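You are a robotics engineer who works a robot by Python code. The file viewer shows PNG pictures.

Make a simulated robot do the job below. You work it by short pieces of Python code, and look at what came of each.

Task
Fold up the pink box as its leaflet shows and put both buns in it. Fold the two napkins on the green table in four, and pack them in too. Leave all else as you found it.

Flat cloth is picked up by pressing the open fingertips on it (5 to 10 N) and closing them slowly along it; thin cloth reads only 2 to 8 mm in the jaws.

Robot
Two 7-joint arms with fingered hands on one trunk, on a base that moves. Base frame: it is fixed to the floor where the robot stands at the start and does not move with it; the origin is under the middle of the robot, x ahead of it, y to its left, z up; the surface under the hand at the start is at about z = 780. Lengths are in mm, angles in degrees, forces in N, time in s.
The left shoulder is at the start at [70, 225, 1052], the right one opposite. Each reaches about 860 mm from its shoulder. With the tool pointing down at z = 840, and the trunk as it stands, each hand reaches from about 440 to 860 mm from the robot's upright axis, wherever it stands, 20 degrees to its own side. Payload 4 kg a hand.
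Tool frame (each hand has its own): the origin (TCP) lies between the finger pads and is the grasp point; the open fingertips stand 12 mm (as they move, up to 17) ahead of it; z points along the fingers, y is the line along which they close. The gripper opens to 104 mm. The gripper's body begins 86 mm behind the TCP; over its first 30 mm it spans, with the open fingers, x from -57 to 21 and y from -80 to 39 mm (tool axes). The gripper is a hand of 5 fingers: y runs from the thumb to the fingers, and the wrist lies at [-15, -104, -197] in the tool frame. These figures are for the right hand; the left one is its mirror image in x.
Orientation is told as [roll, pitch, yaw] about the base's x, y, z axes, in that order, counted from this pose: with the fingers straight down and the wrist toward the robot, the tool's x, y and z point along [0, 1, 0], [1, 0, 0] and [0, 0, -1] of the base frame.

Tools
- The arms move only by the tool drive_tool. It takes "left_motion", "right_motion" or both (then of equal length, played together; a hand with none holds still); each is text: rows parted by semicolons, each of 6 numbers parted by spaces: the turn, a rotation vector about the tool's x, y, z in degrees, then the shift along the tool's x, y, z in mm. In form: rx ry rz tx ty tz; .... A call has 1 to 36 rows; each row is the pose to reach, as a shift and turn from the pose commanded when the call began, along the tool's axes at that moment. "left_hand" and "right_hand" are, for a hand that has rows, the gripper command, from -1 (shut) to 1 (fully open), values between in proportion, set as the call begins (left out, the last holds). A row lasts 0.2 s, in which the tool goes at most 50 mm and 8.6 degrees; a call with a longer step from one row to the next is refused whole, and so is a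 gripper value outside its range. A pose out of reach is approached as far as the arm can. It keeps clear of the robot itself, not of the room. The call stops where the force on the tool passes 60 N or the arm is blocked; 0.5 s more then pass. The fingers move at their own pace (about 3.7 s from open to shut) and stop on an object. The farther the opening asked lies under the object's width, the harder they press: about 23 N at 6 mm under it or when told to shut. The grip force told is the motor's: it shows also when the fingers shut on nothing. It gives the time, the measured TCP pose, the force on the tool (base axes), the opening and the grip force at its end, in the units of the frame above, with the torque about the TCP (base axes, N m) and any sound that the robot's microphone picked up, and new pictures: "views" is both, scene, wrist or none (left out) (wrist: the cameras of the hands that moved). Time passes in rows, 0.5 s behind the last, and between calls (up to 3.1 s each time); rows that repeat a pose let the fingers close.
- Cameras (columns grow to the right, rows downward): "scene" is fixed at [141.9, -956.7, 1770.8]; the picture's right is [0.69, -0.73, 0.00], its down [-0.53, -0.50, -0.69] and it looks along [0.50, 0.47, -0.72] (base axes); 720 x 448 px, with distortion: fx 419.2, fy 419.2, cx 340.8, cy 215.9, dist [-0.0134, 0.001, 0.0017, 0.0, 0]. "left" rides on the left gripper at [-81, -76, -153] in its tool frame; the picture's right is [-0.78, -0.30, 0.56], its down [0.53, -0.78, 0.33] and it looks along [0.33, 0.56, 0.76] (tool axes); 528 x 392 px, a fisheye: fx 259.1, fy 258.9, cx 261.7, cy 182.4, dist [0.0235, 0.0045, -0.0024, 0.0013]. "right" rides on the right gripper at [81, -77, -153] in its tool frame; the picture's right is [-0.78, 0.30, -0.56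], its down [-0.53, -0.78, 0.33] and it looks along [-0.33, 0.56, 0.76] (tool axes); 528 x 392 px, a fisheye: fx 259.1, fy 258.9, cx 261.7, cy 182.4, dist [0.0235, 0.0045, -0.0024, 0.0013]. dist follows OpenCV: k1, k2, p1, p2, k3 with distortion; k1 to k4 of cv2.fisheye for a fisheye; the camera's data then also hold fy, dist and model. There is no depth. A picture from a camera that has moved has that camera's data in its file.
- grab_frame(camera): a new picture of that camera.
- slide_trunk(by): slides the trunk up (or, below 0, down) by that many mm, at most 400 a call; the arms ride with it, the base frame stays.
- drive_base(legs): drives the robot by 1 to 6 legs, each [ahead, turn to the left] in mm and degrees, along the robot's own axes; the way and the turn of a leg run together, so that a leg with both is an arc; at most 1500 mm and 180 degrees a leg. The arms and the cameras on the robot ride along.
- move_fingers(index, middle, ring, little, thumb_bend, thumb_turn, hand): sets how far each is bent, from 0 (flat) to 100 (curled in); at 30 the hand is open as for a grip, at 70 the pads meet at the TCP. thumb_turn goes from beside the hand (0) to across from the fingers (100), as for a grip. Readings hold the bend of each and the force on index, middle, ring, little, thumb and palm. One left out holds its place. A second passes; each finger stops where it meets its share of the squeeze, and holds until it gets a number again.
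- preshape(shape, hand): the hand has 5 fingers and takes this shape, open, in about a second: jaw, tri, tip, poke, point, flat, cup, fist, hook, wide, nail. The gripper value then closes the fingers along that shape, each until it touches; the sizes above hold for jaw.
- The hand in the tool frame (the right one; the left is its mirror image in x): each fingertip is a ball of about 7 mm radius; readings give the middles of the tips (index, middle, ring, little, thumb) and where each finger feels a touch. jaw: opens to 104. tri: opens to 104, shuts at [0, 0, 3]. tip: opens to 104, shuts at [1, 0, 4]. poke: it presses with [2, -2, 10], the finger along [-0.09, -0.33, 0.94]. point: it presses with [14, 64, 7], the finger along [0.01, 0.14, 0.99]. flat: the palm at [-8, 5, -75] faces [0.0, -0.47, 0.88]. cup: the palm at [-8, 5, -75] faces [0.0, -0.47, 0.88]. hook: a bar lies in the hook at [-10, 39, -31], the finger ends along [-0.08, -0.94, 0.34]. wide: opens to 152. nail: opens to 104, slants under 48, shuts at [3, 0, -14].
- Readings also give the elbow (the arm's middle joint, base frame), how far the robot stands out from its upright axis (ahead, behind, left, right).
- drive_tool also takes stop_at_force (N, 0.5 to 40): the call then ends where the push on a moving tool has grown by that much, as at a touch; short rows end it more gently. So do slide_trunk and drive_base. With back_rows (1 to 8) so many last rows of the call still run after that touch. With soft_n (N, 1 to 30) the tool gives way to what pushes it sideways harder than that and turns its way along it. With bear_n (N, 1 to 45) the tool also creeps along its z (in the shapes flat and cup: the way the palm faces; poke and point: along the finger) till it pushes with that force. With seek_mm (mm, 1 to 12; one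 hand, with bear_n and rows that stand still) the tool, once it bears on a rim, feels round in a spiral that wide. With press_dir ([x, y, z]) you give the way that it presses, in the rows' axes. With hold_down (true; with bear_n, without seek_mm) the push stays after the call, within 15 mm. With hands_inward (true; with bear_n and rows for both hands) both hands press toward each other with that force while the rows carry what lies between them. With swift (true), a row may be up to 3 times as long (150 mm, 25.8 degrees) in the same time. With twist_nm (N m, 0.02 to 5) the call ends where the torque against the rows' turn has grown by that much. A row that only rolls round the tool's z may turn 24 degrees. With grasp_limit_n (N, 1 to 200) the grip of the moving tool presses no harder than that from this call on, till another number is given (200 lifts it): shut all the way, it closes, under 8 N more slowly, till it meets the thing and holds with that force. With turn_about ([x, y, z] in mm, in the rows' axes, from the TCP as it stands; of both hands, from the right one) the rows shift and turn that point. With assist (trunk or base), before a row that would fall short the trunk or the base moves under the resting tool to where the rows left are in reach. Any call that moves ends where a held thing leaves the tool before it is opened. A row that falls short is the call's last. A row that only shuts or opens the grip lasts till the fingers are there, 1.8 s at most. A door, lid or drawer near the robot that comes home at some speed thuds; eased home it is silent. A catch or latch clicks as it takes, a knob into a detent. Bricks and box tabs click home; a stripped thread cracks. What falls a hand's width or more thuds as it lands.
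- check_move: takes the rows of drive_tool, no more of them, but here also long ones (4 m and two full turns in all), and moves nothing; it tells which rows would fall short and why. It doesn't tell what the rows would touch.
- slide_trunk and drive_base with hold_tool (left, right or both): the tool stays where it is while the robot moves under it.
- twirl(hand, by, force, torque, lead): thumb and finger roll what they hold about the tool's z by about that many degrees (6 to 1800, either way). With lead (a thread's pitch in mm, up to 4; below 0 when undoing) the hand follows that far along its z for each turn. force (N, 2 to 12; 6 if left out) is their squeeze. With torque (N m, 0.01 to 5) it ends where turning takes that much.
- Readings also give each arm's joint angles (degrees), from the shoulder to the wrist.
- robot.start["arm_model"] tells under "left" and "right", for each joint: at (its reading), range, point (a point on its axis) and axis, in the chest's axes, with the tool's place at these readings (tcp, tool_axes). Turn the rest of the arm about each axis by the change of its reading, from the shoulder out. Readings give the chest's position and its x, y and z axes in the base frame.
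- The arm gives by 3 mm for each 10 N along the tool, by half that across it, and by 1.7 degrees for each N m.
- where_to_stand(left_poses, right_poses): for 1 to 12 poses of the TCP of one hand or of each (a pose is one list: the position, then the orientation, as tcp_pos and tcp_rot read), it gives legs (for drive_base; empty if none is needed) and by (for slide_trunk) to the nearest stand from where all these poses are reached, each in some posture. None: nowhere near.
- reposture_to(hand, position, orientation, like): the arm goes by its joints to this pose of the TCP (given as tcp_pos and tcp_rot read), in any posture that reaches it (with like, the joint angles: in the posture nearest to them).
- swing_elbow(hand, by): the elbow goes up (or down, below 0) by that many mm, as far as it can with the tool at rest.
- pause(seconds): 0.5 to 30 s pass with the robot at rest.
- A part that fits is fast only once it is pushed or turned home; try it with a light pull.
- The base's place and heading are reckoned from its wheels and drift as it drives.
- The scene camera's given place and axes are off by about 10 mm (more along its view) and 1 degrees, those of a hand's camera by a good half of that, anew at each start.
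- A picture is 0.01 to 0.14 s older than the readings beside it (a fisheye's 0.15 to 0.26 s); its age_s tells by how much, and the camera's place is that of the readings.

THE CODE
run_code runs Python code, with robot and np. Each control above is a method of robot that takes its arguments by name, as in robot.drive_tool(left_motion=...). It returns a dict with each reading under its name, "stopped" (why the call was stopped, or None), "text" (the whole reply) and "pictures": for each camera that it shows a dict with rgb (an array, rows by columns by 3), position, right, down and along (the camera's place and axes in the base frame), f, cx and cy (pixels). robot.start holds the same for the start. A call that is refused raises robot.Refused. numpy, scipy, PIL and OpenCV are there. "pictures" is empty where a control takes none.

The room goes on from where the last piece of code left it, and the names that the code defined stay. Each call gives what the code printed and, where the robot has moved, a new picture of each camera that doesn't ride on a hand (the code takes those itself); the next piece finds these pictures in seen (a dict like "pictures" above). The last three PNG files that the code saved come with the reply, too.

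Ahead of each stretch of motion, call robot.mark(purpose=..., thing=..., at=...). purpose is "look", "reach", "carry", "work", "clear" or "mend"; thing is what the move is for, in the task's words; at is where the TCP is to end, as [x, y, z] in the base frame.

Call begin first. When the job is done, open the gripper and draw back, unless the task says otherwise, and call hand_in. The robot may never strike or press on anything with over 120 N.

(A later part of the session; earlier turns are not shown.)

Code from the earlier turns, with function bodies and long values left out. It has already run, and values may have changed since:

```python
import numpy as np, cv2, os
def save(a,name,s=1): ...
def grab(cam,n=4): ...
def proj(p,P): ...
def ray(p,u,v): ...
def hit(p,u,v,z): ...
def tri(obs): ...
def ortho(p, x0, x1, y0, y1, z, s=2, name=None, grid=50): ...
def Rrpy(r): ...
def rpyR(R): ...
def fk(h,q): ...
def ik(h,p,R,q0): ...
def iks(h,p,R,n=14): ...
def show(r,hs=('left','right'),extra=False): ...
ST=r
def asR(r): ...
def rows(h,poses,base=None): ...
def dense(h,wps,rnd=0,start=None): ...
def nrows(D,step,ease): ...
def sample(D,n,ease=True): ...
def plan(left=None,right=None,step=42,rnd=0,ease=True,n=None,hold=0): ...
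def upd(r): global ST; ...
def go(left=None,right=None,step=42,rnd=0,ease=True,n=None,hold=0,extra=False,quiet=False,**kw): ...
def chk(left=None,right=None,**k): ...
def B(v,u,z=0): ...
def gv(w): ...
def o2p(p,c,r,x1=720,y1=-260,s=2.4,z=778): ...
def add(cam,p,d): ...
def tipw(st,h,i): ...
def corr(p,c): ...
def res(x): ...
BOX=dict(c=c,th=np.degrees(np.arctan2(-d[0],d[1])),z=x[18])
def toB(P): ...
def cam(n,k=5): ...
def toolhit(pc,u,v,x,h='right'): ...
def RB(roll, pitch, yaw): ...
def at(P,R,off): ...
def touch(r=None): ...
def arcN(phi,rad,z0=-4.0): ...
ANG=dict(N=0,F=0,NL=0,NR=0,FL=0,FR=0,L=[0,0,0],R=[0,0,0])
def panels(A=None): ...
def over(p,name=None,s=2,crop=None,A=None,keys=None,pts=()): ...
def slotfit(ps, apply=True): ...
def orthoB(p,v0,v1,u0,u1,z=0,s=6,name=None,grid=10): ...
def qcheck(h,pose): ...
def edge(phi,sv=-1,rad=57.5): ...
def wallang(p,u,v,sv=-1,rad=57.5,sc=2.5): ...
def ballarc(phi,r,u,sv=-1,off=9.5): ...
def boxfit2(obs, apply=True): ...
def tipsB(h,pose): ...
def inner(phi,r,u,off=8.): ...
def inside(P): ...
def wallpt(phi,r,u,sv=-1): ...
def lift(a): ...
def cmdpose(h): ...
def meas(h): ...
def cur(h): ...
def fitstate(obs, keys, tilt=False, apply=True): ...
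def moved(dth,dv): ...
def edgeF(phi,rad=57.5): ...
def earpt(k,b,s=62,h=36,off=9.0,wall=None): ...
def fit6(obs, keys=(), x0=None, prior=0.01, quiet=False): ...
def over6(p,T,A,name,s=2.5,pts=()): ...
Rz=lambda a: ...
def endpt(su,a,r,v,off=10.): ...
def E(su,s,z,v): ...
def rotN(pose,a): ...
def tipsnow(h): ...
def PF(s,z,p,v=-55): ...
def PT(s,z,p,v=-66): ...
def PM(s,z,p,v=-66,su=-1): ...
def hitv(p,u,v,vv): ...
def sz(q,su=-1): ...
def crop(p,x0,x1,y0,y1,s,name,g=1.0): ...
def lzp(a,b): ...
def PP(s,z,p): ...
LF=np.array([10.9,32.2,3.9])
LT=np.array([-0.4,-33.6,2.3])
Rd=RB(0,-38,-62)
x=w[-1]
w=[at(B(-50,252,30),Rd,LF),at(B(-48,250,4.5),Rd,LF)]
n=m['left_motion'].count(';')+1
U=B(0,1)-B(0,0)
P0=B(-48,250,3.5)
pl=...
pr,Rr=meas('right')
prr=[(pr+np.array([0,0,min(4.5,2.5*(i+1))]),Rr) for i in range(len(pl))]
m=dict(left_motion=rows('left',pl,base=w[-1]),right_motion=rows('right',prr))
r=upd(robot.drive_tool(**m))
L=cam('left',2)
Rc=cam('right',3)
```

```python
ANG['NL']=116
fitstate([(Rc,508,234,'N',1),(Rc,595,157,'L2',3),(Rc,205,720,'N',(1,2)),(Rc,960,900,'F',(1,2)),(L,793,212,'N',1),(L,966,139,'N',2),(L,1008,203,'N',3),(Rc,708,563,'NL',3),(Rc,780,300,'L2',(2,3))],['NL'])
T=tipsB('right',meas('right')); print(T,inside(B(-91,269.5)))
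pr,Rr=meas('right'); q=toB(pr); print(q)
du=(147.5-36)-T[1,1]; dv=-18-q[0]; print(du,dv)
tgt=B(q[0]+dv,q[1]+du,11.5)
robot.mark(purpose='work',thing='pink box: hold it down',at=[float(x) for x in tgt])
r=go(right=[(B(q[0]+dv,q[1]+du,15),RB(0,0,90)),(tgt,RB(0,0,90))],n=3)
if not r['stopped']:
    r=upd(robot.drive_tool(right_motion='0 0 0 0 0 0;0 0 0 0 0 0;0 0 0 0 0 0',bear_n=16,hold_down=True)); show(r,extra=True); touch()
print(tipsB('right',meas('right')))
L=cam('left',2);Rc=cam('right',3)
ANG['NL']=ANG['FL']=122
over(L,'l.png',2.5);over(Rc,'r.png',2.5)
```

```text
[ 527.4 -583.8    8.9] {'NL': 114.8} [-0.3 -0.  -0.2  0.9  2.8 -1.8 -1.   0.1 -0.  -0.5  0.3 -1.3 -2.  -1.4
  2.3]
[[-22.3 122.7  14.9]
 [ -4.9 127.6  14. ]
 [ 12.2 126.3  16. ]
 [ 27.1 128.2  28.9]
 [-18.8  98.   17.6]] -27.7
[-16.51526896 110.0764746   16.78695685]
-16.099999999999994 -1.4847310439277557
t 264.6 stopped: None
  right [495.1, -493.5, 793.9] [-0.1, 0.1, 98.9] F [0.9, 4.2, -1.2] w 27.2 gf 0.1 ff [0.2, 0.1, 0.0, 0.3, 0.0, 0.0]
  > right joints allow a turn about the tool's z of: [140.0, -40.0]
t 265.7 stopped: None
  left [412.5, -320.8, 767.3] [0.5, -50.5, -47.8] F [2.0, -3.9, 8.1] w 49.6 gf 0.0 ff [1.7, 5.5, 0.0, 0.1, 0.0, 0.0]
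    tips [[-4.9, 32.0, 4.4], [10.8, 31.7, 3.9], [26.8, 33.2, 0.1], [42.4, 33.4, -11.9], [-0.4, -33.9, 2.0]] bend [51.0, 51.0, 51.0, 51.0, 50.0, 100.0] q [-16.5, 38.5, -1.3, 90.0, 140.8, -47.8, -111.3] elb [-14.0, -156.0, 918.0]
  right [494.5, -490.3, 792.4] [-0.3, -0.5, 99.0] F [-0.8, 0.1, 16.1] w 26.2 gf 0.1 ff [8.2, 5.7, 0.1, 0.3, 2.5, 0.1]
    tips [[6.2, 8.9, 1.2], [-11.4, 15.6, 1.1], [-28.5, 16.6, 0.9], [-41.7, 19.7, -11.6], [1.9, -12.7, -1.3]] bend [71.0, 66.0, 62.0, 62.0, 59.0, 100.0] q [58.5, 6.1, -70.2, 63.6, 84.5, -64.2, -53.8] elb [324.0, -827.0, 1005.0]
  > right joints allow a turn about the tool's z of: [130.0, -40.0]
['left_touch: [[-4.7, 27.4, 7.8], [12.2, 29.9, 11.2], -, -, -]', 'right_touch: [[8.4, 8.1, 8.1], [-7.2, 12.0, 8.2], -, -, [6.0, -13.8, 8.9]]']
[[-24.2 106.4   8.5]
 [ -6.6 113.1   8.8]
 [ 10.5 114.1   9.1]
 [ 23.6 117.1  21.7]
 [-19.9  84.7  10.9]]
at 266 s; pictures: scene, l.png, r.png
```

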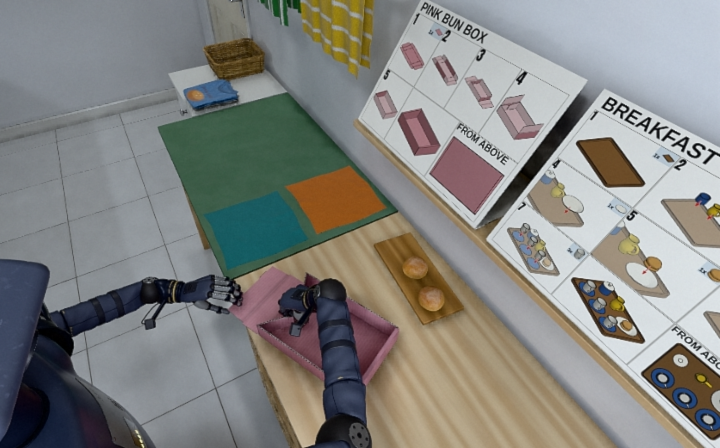

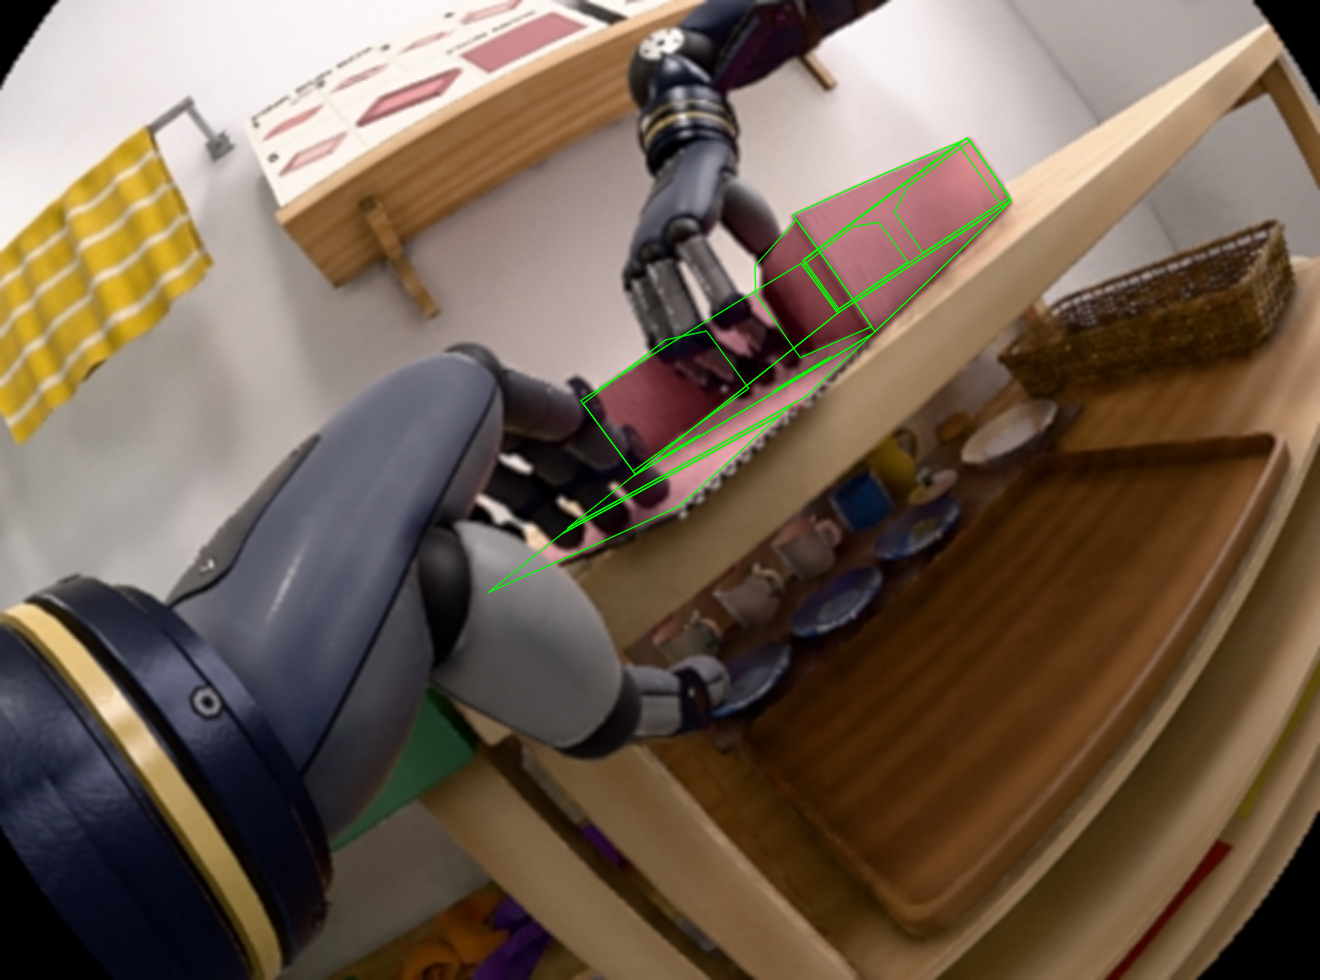

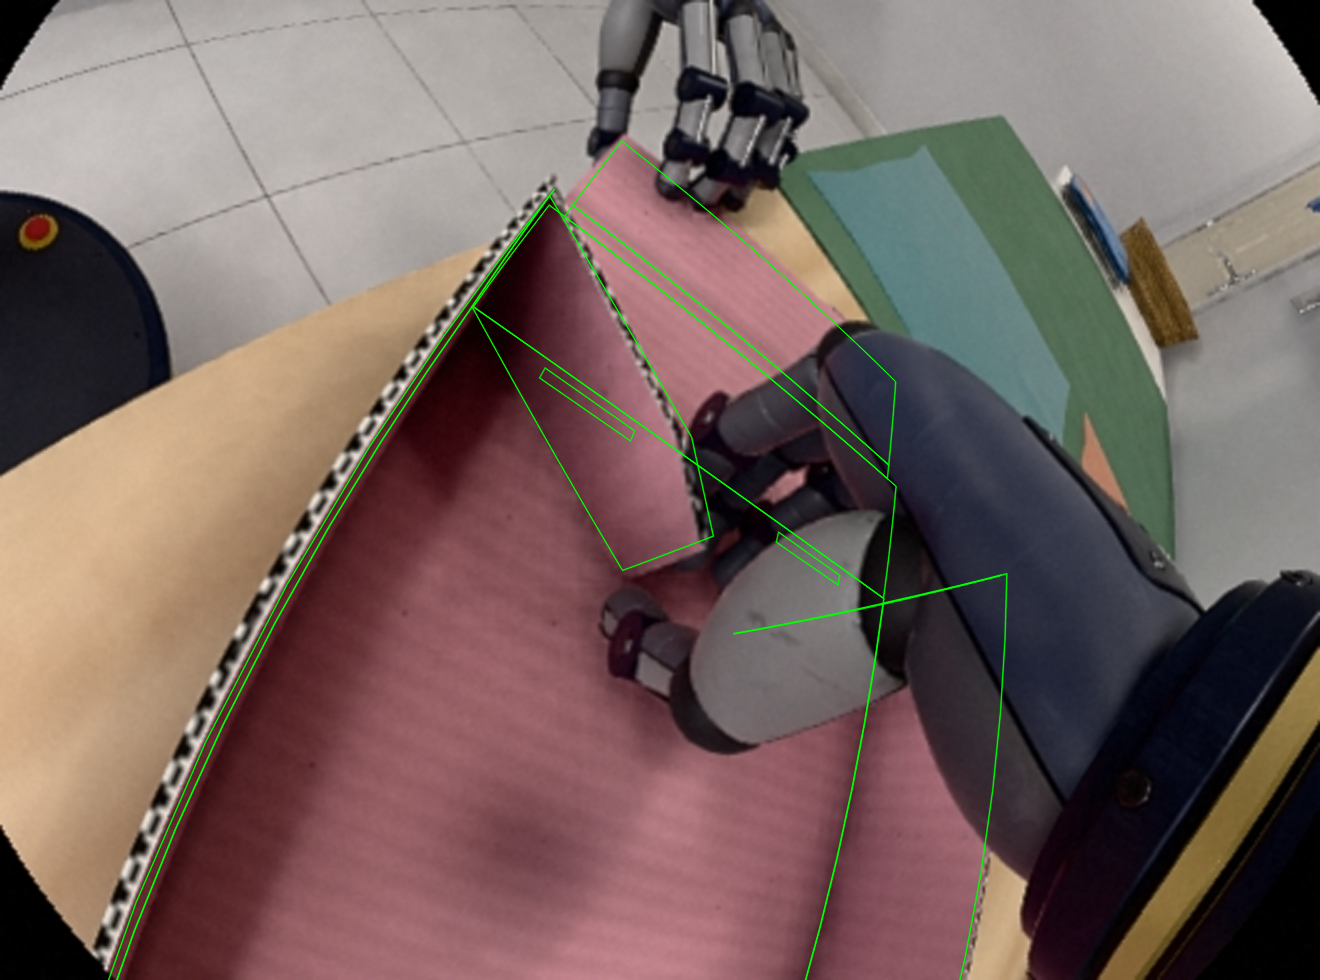

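```python
BOX['c']=B(0.5,0.8)[:2]
print(tipsB('left',meas('left')))
w0=[at(B(-84,292,-33),RB(0,-47,-68),LT),at(B(-82,275,-24),RB(0,-43,-84),LT),at(B(-81.5,261.5,-17),RB(0,-42,-88),LT)]
print([(inside(x[0]+x[1]@LT),tipsB('left',x)[:3,2].min()) for x in w0])
w1=[at(endpt(1,a,np.interp(a,[0,10,35,60,100],[113.5,113,111,107,105]),-81),RB(0,np.interp(a,[10,60,80],[-42,-42,-36]),np.interp(a,[0,15,65],[-88,-88,-105])),LT) for a in range(0,81,5)]
D0=dense('left',w0,3); p0=sample(D0,nrows(D0,36,True)); D1=dense('left',w1,1,start=p0[-1]); p1=sample(D1,nrows(D1,21,True))
m=dict(left_motion=rows('left',p0+p1)); print(len(p0),len(p1),robot.check_move(**m)['text'])
robot.mark(purpose='work',thing='pink box: left end wall up',at=[float(x) for x in w1[-1][0]])
r=upd(robot.drive_tool(**m)); show(r,extra=True); touch()
L=cam('left',2);Rc=cam('right',2)
ANG['L']=[80,0,0]
over(L,'l.png',2.5);over(Rc,'r.png',2.5)
```

```text
[[-64.3 254.3   6.5]
 [-51.5 263.4   6.6]
 [-39.3 274.   10.3]
 [-31.4 290.2  18.2]
 [-84.6 293.3 -42.8]]
[(-31.1, np.float64(13.5)), (-21.9, np.float64(19.2)), (-15.6, np.float64(25.3))]
7 10 every row is in reach
left fingertips at the last pose, as now bent (base frame): [[411.0, -475.0, 921.0], [427.0, -477.0, 921.0], [443.0, -477.0, 925.0], [460.0, -473.0, 935.0], [421.0, -423.0, 884.0]]
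t 269.6 stopped: None
  left [418.9, -448.6, 905.3] [-0.8, -36.0, -96.1] F [0.2, -0.1, -2.4] w 50.0 gf 0.2 ff [0.0, 0.0, 0.0, 0.0, 1.3, 0.0]
    tips [[-6.1, 31.8, 4.3], [10.8, 31.7, 3.9], [26.8, 33.2, 0.1], [42.4, 33.4, -11.9], [-0.4, -33.9, 2.0]] bend [51.0, 51.0, 51.0, 51.0, 52.0, 100.0] q [30.2, 45.8, -33.0, 93.9, 123.2, -74.5, -76.4] elb [174.0, -132.0, 975.0]
  right [495.4, -491.6, 793.3] [-0.4, -0.6, 99.0] F [-0.6, -4.2, 16.9] w 26.2 gf 0.1 ff [8.8, 9.9, 0.0, 0.3, 0.1, 0.1]
    tips [[4.9, 10.7, 1.9], [-10.5, 17.4, 2.3], [-28.5, 16.6, 0.9], [-43.0, 18.5, -11.1], [1.6, -10.7, -1.2]] bend [70.0, 63.0, 62.0, 63.0, 60.0, 100.0] q [58.5, 6.4, -70.1, 63.9, 84.6, -64.3, -53.9] elb [324.0, -829.0, 1005.0]
  > left joints allow a turn about the tool's z of: [120.0, -60.0]
['left_touch: [-, -, -, -, [1.4, -27.5, 7.1]]', 'right_touch: [[10.1, 11.0, 8.6], [-7.4, 15.0, 9.2], -, [-46.4, 14.4, -11.2], -]']
at 270 s; pictures: scene, l.png, r.png
```

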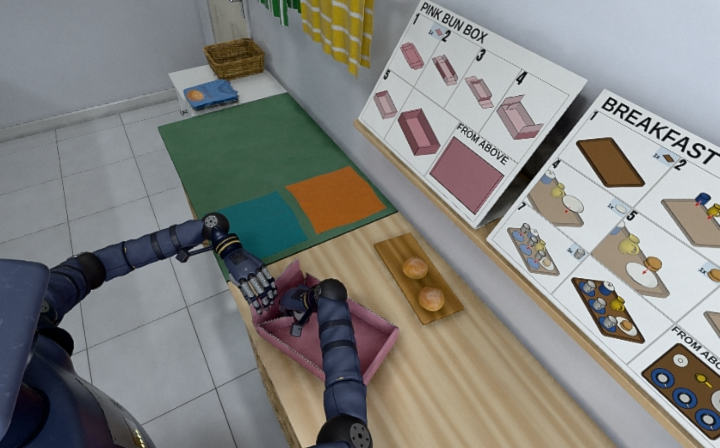

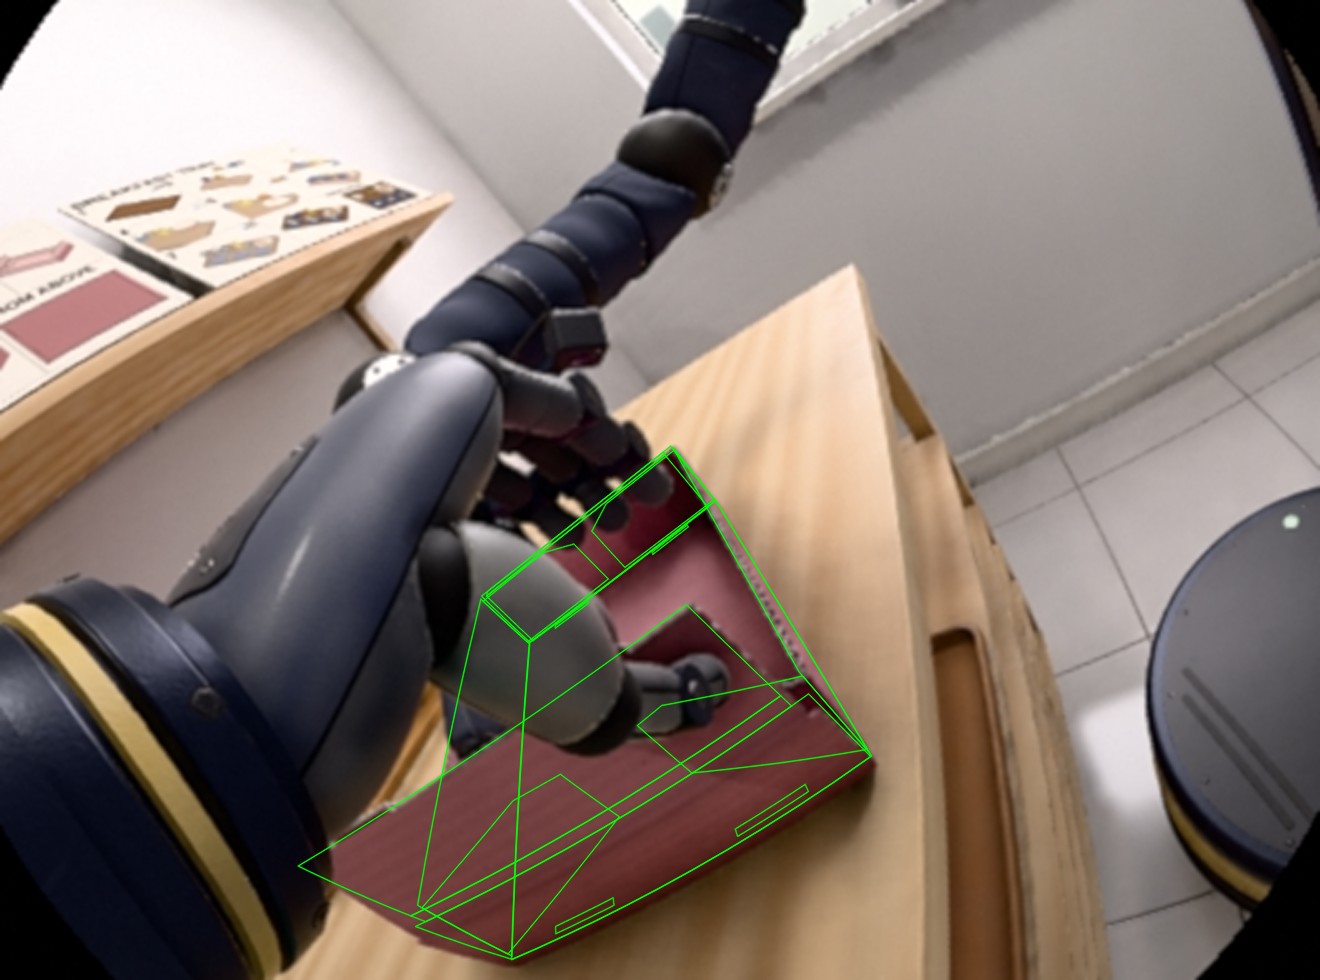

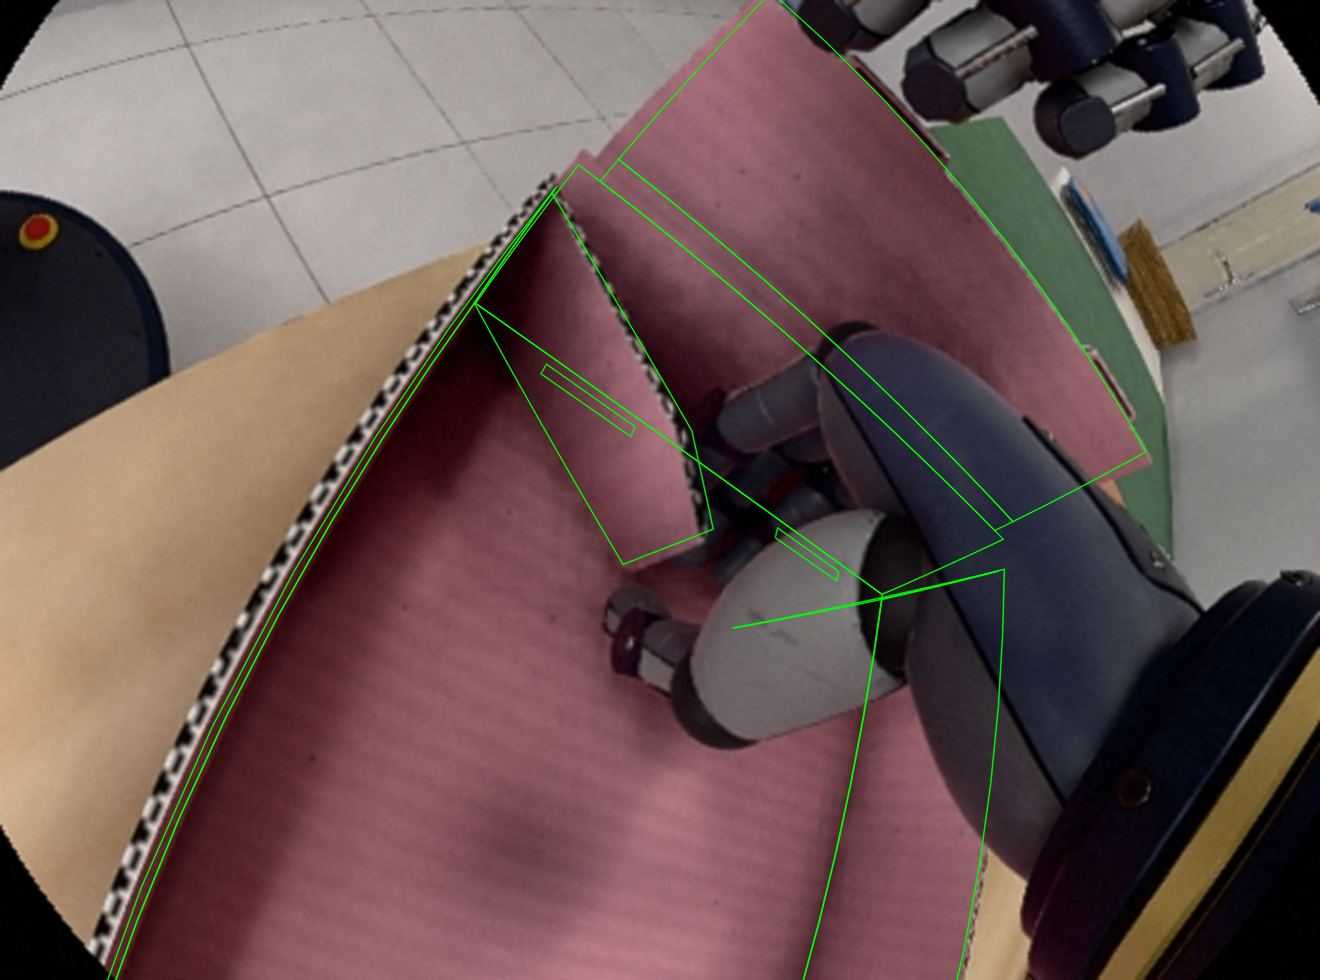

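```python
ps=cam('scene');pl=cam('left');pr=cam('right')
over(ps,'a.png',4,crop=(190,420,200,380),keys=['X'])
save(pl['rgb'],'b.png',2);save(pr['rgb'],'c.png',2)
show(ST,extra=True)
print(tipsB('left',meas('left')));print(tipsB('right',meas('right')))
```

```text
t 269.6 stopped: None
  left [418.9, -448.6, 905.3] [-0.8, -36.0, -96.1] F [0.2, -0.1, -2.4] w 50.0 gf 0.2 ff [0.0, 0.0, 0.0, 0.0, 1.3, 0.0]
    tips [[-6.1, 31.8, 4.3], [10.8, 31.7, 3.9], [26.8, 33.2, 0.1], [42.4, 33.4, -11.9], [-0.4, -33.9, 2.0]] bend [51.0, 51.0, 51.0, 51.0, 52.0, 100.0] q [30.2, 45.8, -33.0, 93.9, 123.2, -74.5, -76.4] elb [174.0, -132.0, 975.0]
  right [495.4, -491.6, 793.3] [-0.4, -0.6, 99.0] F [-0.6, -4.2, 16.9] w 26.2 gf 0.1 ff [8.8, 9.9, 0.0, 0.3, 0.1, 0.1]
    tips [[4.9, 10.7, 1.9], [-10.5, 17.4, 2.3], [-28.5, 16.6, 0.9], [-43.0, 18.5, -11.1], [1.6, -10.7, -1.2]] bend [70.0, 63.0, 62.0, 63.0, 60.0, 100.0] q [58.5, 6.4, -70.1, 63.9, 84.6, -64.3, -53.9] elb [324.0, -829.0, 1005.0]
  > left joints allow a turn about the tool's z of: [120.0, -60.0]
[[-100.   123.9  137.9]
 [ -83.6  119.7  137.9]
 [ -67.9  116.4  141.7]
 [ -50.9  118.9  151.4]
 [ -80.3  175.   101. ]]
[[-22.7 105.9   8.8]
 [ -7.3 112.7   8.5]
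 [ 10.7 111.9  10.1]
 [ 25.1 113.7  22.2]
 [-19.4  84.5  11.7]]
at 270 s; pictures: a.png, b.png, c.png
```

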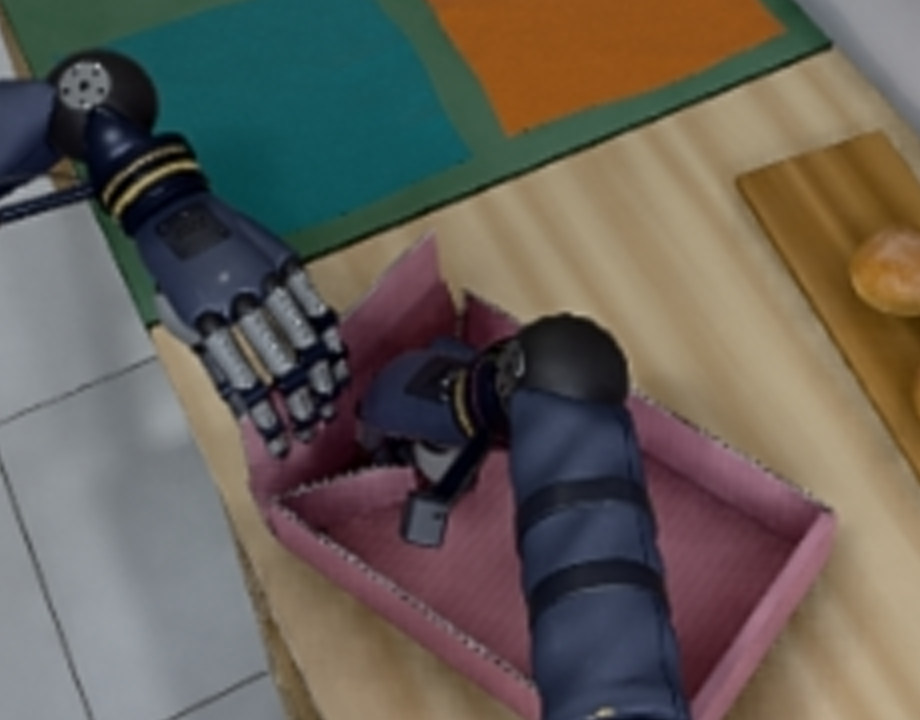

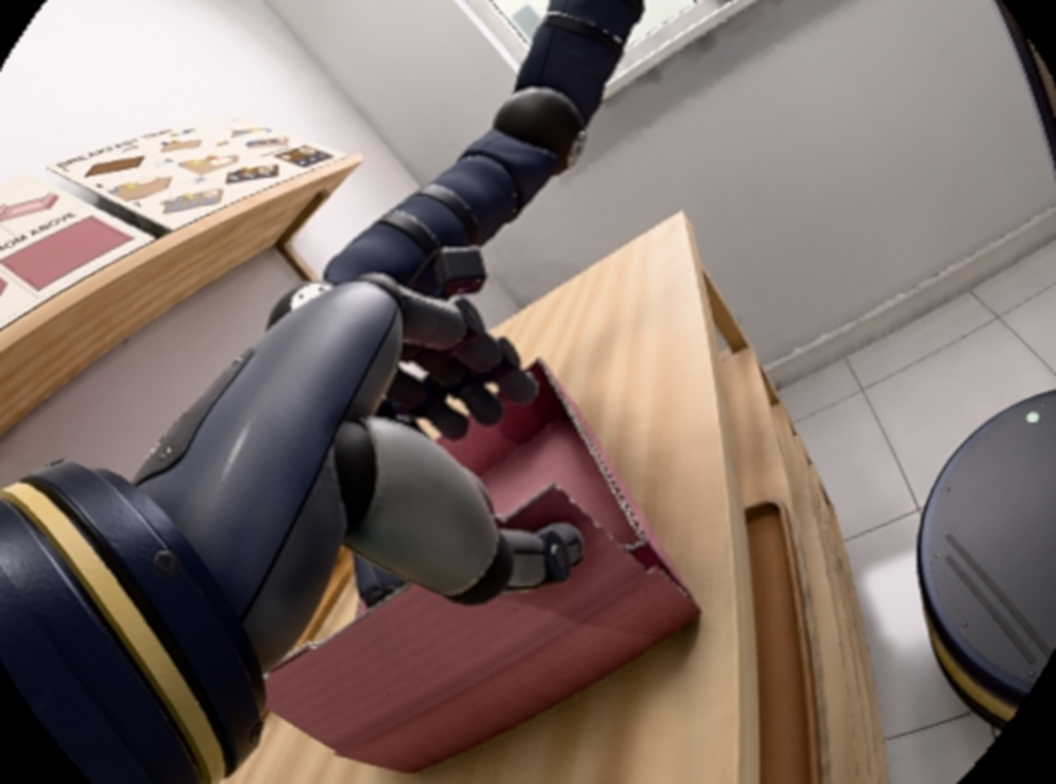

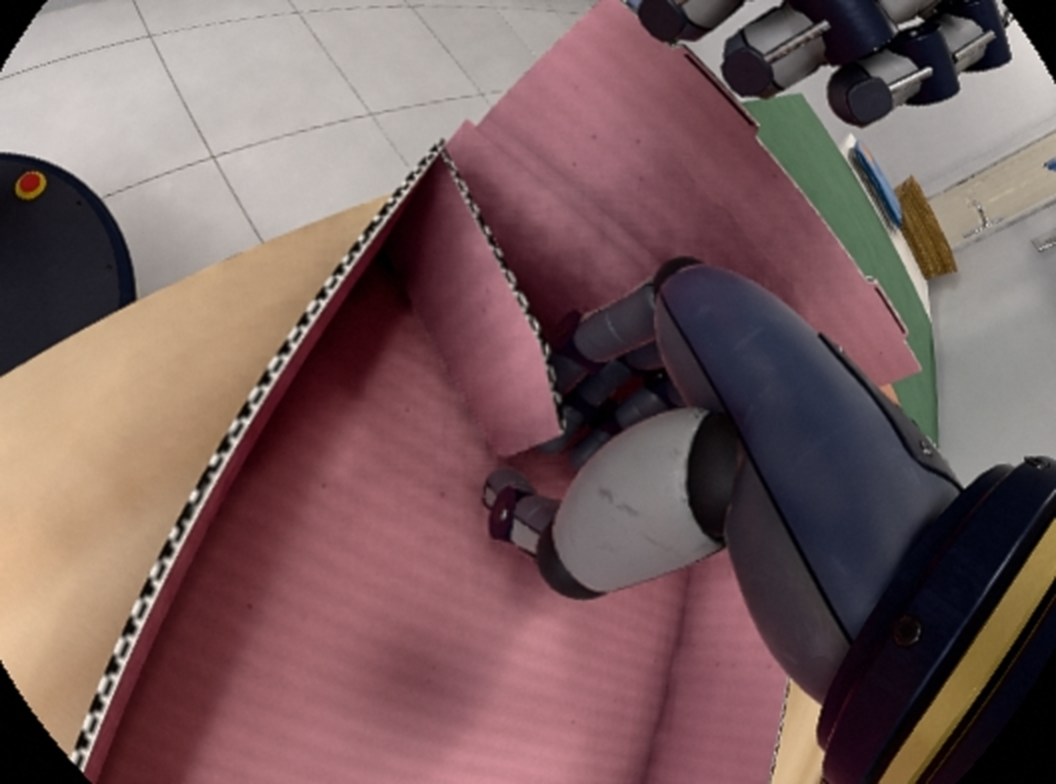

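```python
def LPF(s,z,p,v=-10,off=None): return at(E(1,s,z,v),RB(0,p,-90),LF if off is None else off)
def LPT(s,z,p,v=-21,off=None): return at(E(1,s,z,v),RB(0,p,-90),LT if off is None else off)
wl=[at(E(1,-62,139,-80),RB(0,-38,-100),LF),LPF(-100,128,-42,-35),LPF(-112,106,-42)]
pR,RR=meas('right'); Rr=RB(0,0,90)
wr=[(pR+np.array([0,0,74.]),Rr),(B(-10,30,88),Rr),(B(-10,-30,60),Rr),(B(-10,-35,14),Rr)]
Dl=dense('left',wl,8,start=meas('left')); Dr=dense('right',wr,6,start=cur('right'))
print(toB(cur('right')[0]),toB(pR))
n=12
m=dict(left_motion=rows('left',sample(Dl,n),base=meas('left')),right_motion=rows('right',sample(Dr,n),base=cur('right')))
print(np.round([toB(p) for p,R in sample(Dr,n)],1))
print(robot.check_move(**m)['text'][:600])
for x in wl: print(tipsB('left',x)[[1,4]].tolist())
for x in (LPF(-106,72,-44),LPF(26,97,-42),LPT(-13,33,-12),at(E(1,7,12,-21),RB(0,15,-90),(0,7.7,1.8)),at(E(1,7,12,-21),RB(0,-25,-90),(0,7.7,1.8))): qcheck('left',x)
print([j['range'] for j in robot.start['arm_model']['left']['joints']] if 'joints' in robot.start['arm_model']['left'] else robot.start['arm_model']['left'].keys())
```

```text
[-18.33572938  93.57296049   0.13797694] [-17.79993555  95.22854598  10.58695685]
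[[-18.3  93.7   5.7]
 [-18.2  94.   22.4]
 [-18.   94.5  48.3]
 [-17.8  94.9  75.1]
 [-15.3  74.5  85.7]
 [-12.2  48.   87.1]
 [-10.   21.8  84.1]
 [-10.   -2.5  72.9]
 [-10.  -26.2  60.7]
 [-10.  -32.6  36.2]
 [-10.  -34.4  19.5]
 [-10.  -35.   14. ]]
every row is in reach
left fingertips at the last pose, as now bent (base frame): [[460.0, -330.0, 889.0], [477.0, -327.0, 889.0], [493.0, -322.0, 893.0], [507.0, -313.0, 902.0], [459.0, -280.0, 846.0]]
right fingertips at the last pose, as now bent (base frame): [[515.0, -609.0, 798.0], [531.0, -600.0, 798.0], [548.0, -598.0, 799.0], [563.0, -594.0, 811.0], [524.0, -630.0, 801.0]]
[[-80.0, 209.9, 138.7], [-81.9, 263.9, 99.8]]
[[-35.1, 247.9, 127.7], [-46.3, 297.9, 85.2]]
[[-10.1, 259.9, 105.7], [-21.3, 309.9, 63.2]]
[ 22.  47. -22.  67. 133. -82. -98.] 0.0 [ 142. -127.  965.]
[ 26.  40. -29.  83. 124. -65. -84.] 0.0 [ 165. -155.  948.]
[ 38.  40. -44.  91.  92. -64. -55.] 0.0 [ 212. -160.  976.]
[ 47.  34. -54.  90.  69. -80. -39.] 0.0 [ 253. -192.  987.]
[ 30.  41. -39.  82. 108. -61. -77.] 0.0 [ 181. -156.  956.]
dict_keys(['at', 'range', 'point', 'axis', 'slides', 'tcp', 'tool_axes'])
at 270 s; pictures: scene
```

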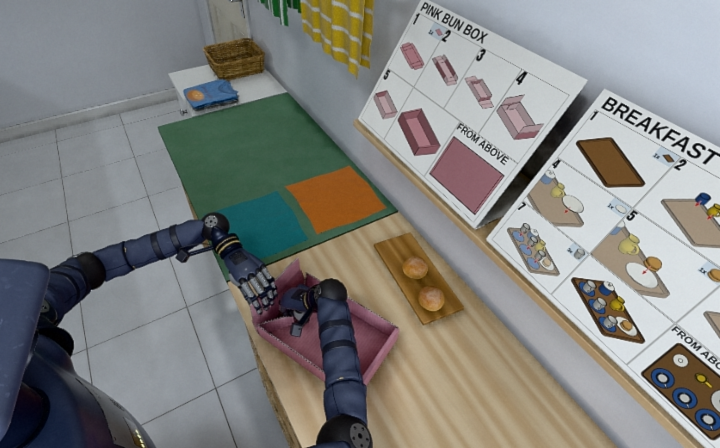

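```python
print(robot.start['arm_model']['left']['range'])
robot.mark(purpose='reach',thing='pink box: left flap, and floor to hold it',at=[float(x) for x in wl[-1][0]])
r=upd(robot.drive_tool(**m,right_hand=gv(50))); show(r,extra=True)
print(tipsB('right',meas('right'))); print(tipsB('left',meas('left')))
Rc=cam('right',2);L=cam('left',2)
ANG['L']=[40,0,0];ANG['NL']=80;ANG['FL']=80
over(Rc,'r.png',2.5);over(L,'l.png',2.5)
```

```text
[[-66.0, 170.0], [-23.0, 147.0], [-147.0, 147.0], [2.0, 144.0], [-164.0, 164.0], [-115.0, 115.0], [-172.0, 172.0]]
t 273.2 stopped: None
  left [461.7, -302.7, 870.4] [-0.3, -41.7, -80.9] F [-0.1, -3.1, -0.9] w 50.0 gf 0.1 ff [0.1, 0.1, 0.0, 0.0, 0.0, 0.0]
    tips [[-6.1, 31.8, 4.3], [10.8, 31.7, 3.9], [26.8, 33.2, 0.1], [42.4, 33.4, -11.9], [0.0, -33.0, 2.4]] bend [51.0, 51.0, 51.0, 51.0, 50.0, 100.0] q [21.8, 51.2, -20.9, 74.4, 133.3, -80.2, -92.0] elb [136.0, -108.0, 982.0]
  right [523.1, -619.1, 800.5] [-0.3, 1.5, 98.8] F [0.1, 0.9, -0.4] w 50.7 gf 0.0 ff [0.1, 0.0, 0.0, 0.0, 0.0, 0.1]
    tips [[6.1, 32.2, 3.7], [-10.9, 32.7, 4.2], [-28.3, 33.4, -0.4], [-43.6, 35.4, -12.0], [-0.3, -32.1, 3.1]] bend [51.0, 51.0, 51.0, 51.0, 51.0, 100.0] q [57.9, 20.7, -65.3, 69.5, 88.6, -71.0, -62.0] elb [311.0, -911.0, 1012.0]
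  > left joints allow a turn about the tool's z of: [100.0, -70.0]
  > right joints allow a turn about the tool's z of: [160.0, -70.0]
[[-16.2  -2.9  13.2]
 [  0.8  -2.5  12.8]
 [ 18.2  -1.7  17.5]
 [ 33.4   0.6  29.1]
 [ -9.9 -67.2  15.5]]
[[-27.9 260.5 105.7]
 [-11.  260.8 105.8]
 [  5.  262.2 109.6]
 [ 20.7 270.  118.6]
 [-21.9 310.1  63.9]]
at 273 s; pictures: scene, r.png, l.png
```

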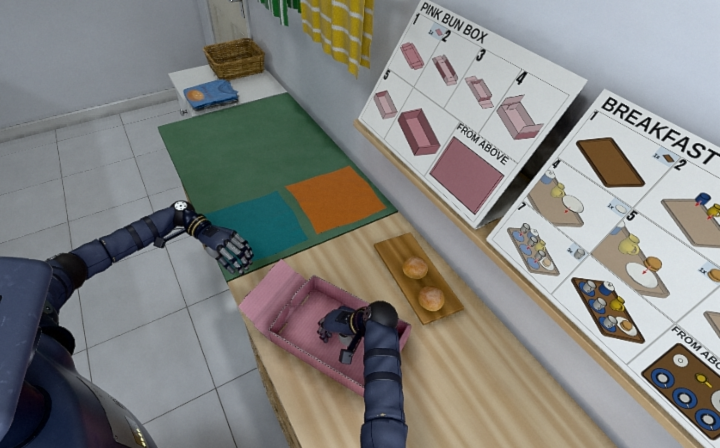

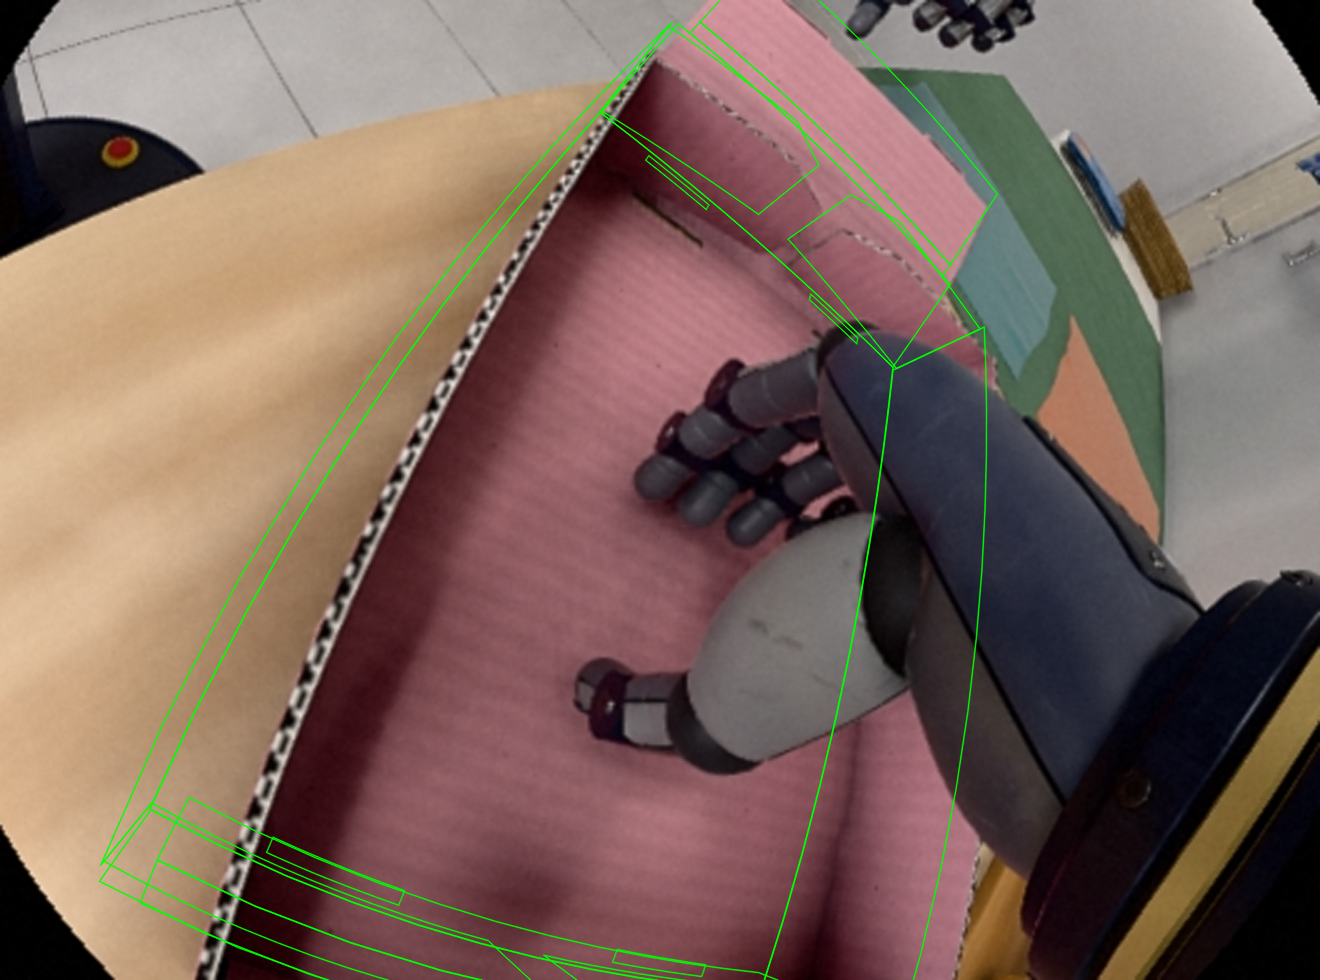

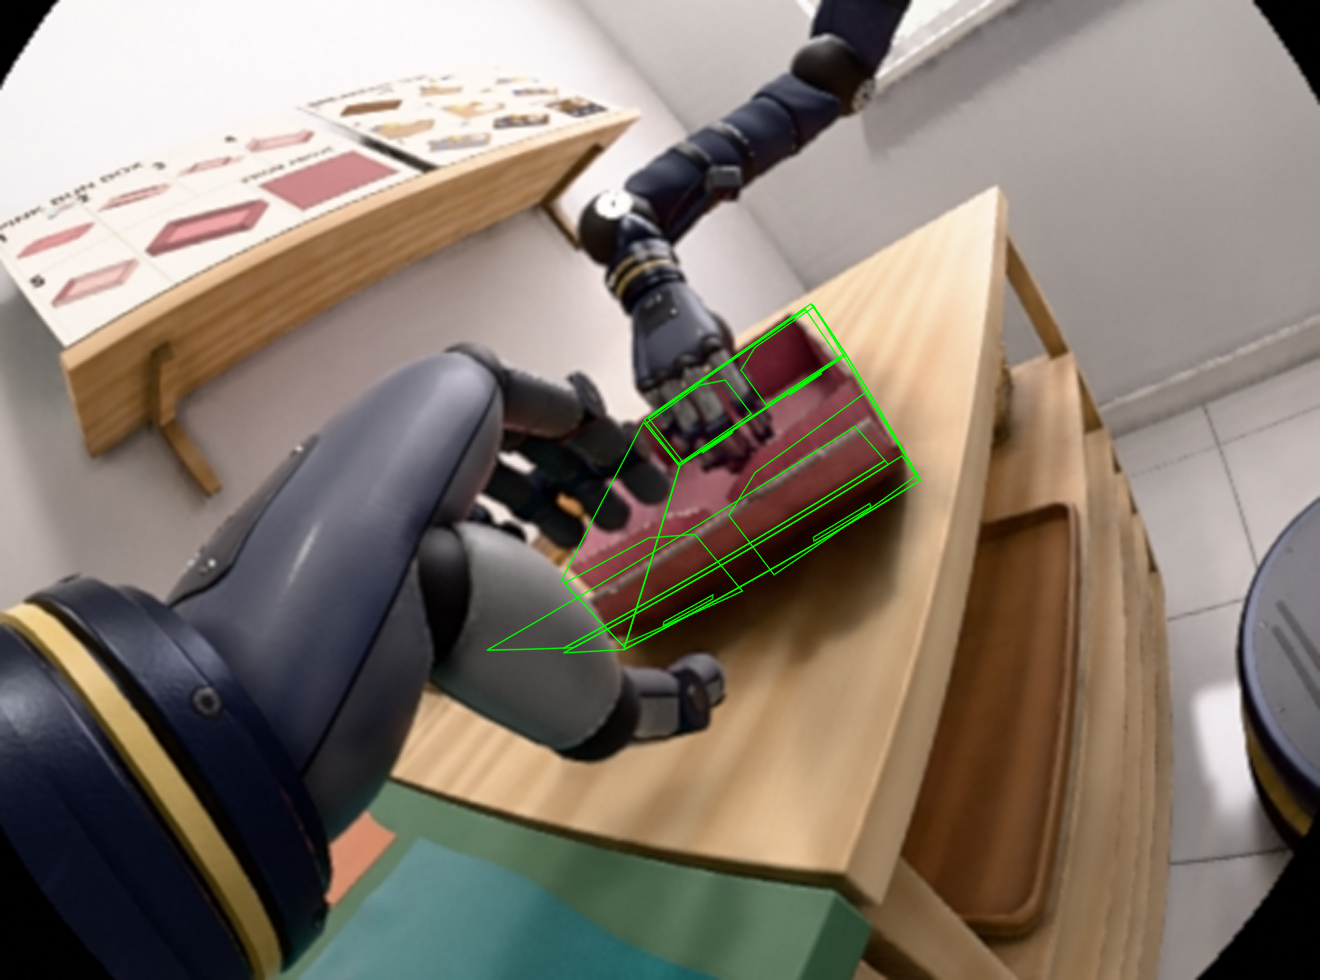

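```python
Rc=cam('right',5);L=cam('left',5);S=cam('scene',5)
crop(Rc,220,420,0,170,6,'a.png',1.2); crop(L,210,380,110,270,7,'b.png',1.3); crop(S,225,425,245,410,6,'c.png',1.2)
```

```text
at 273 s; pictures: a.png, b.png, c.png
```

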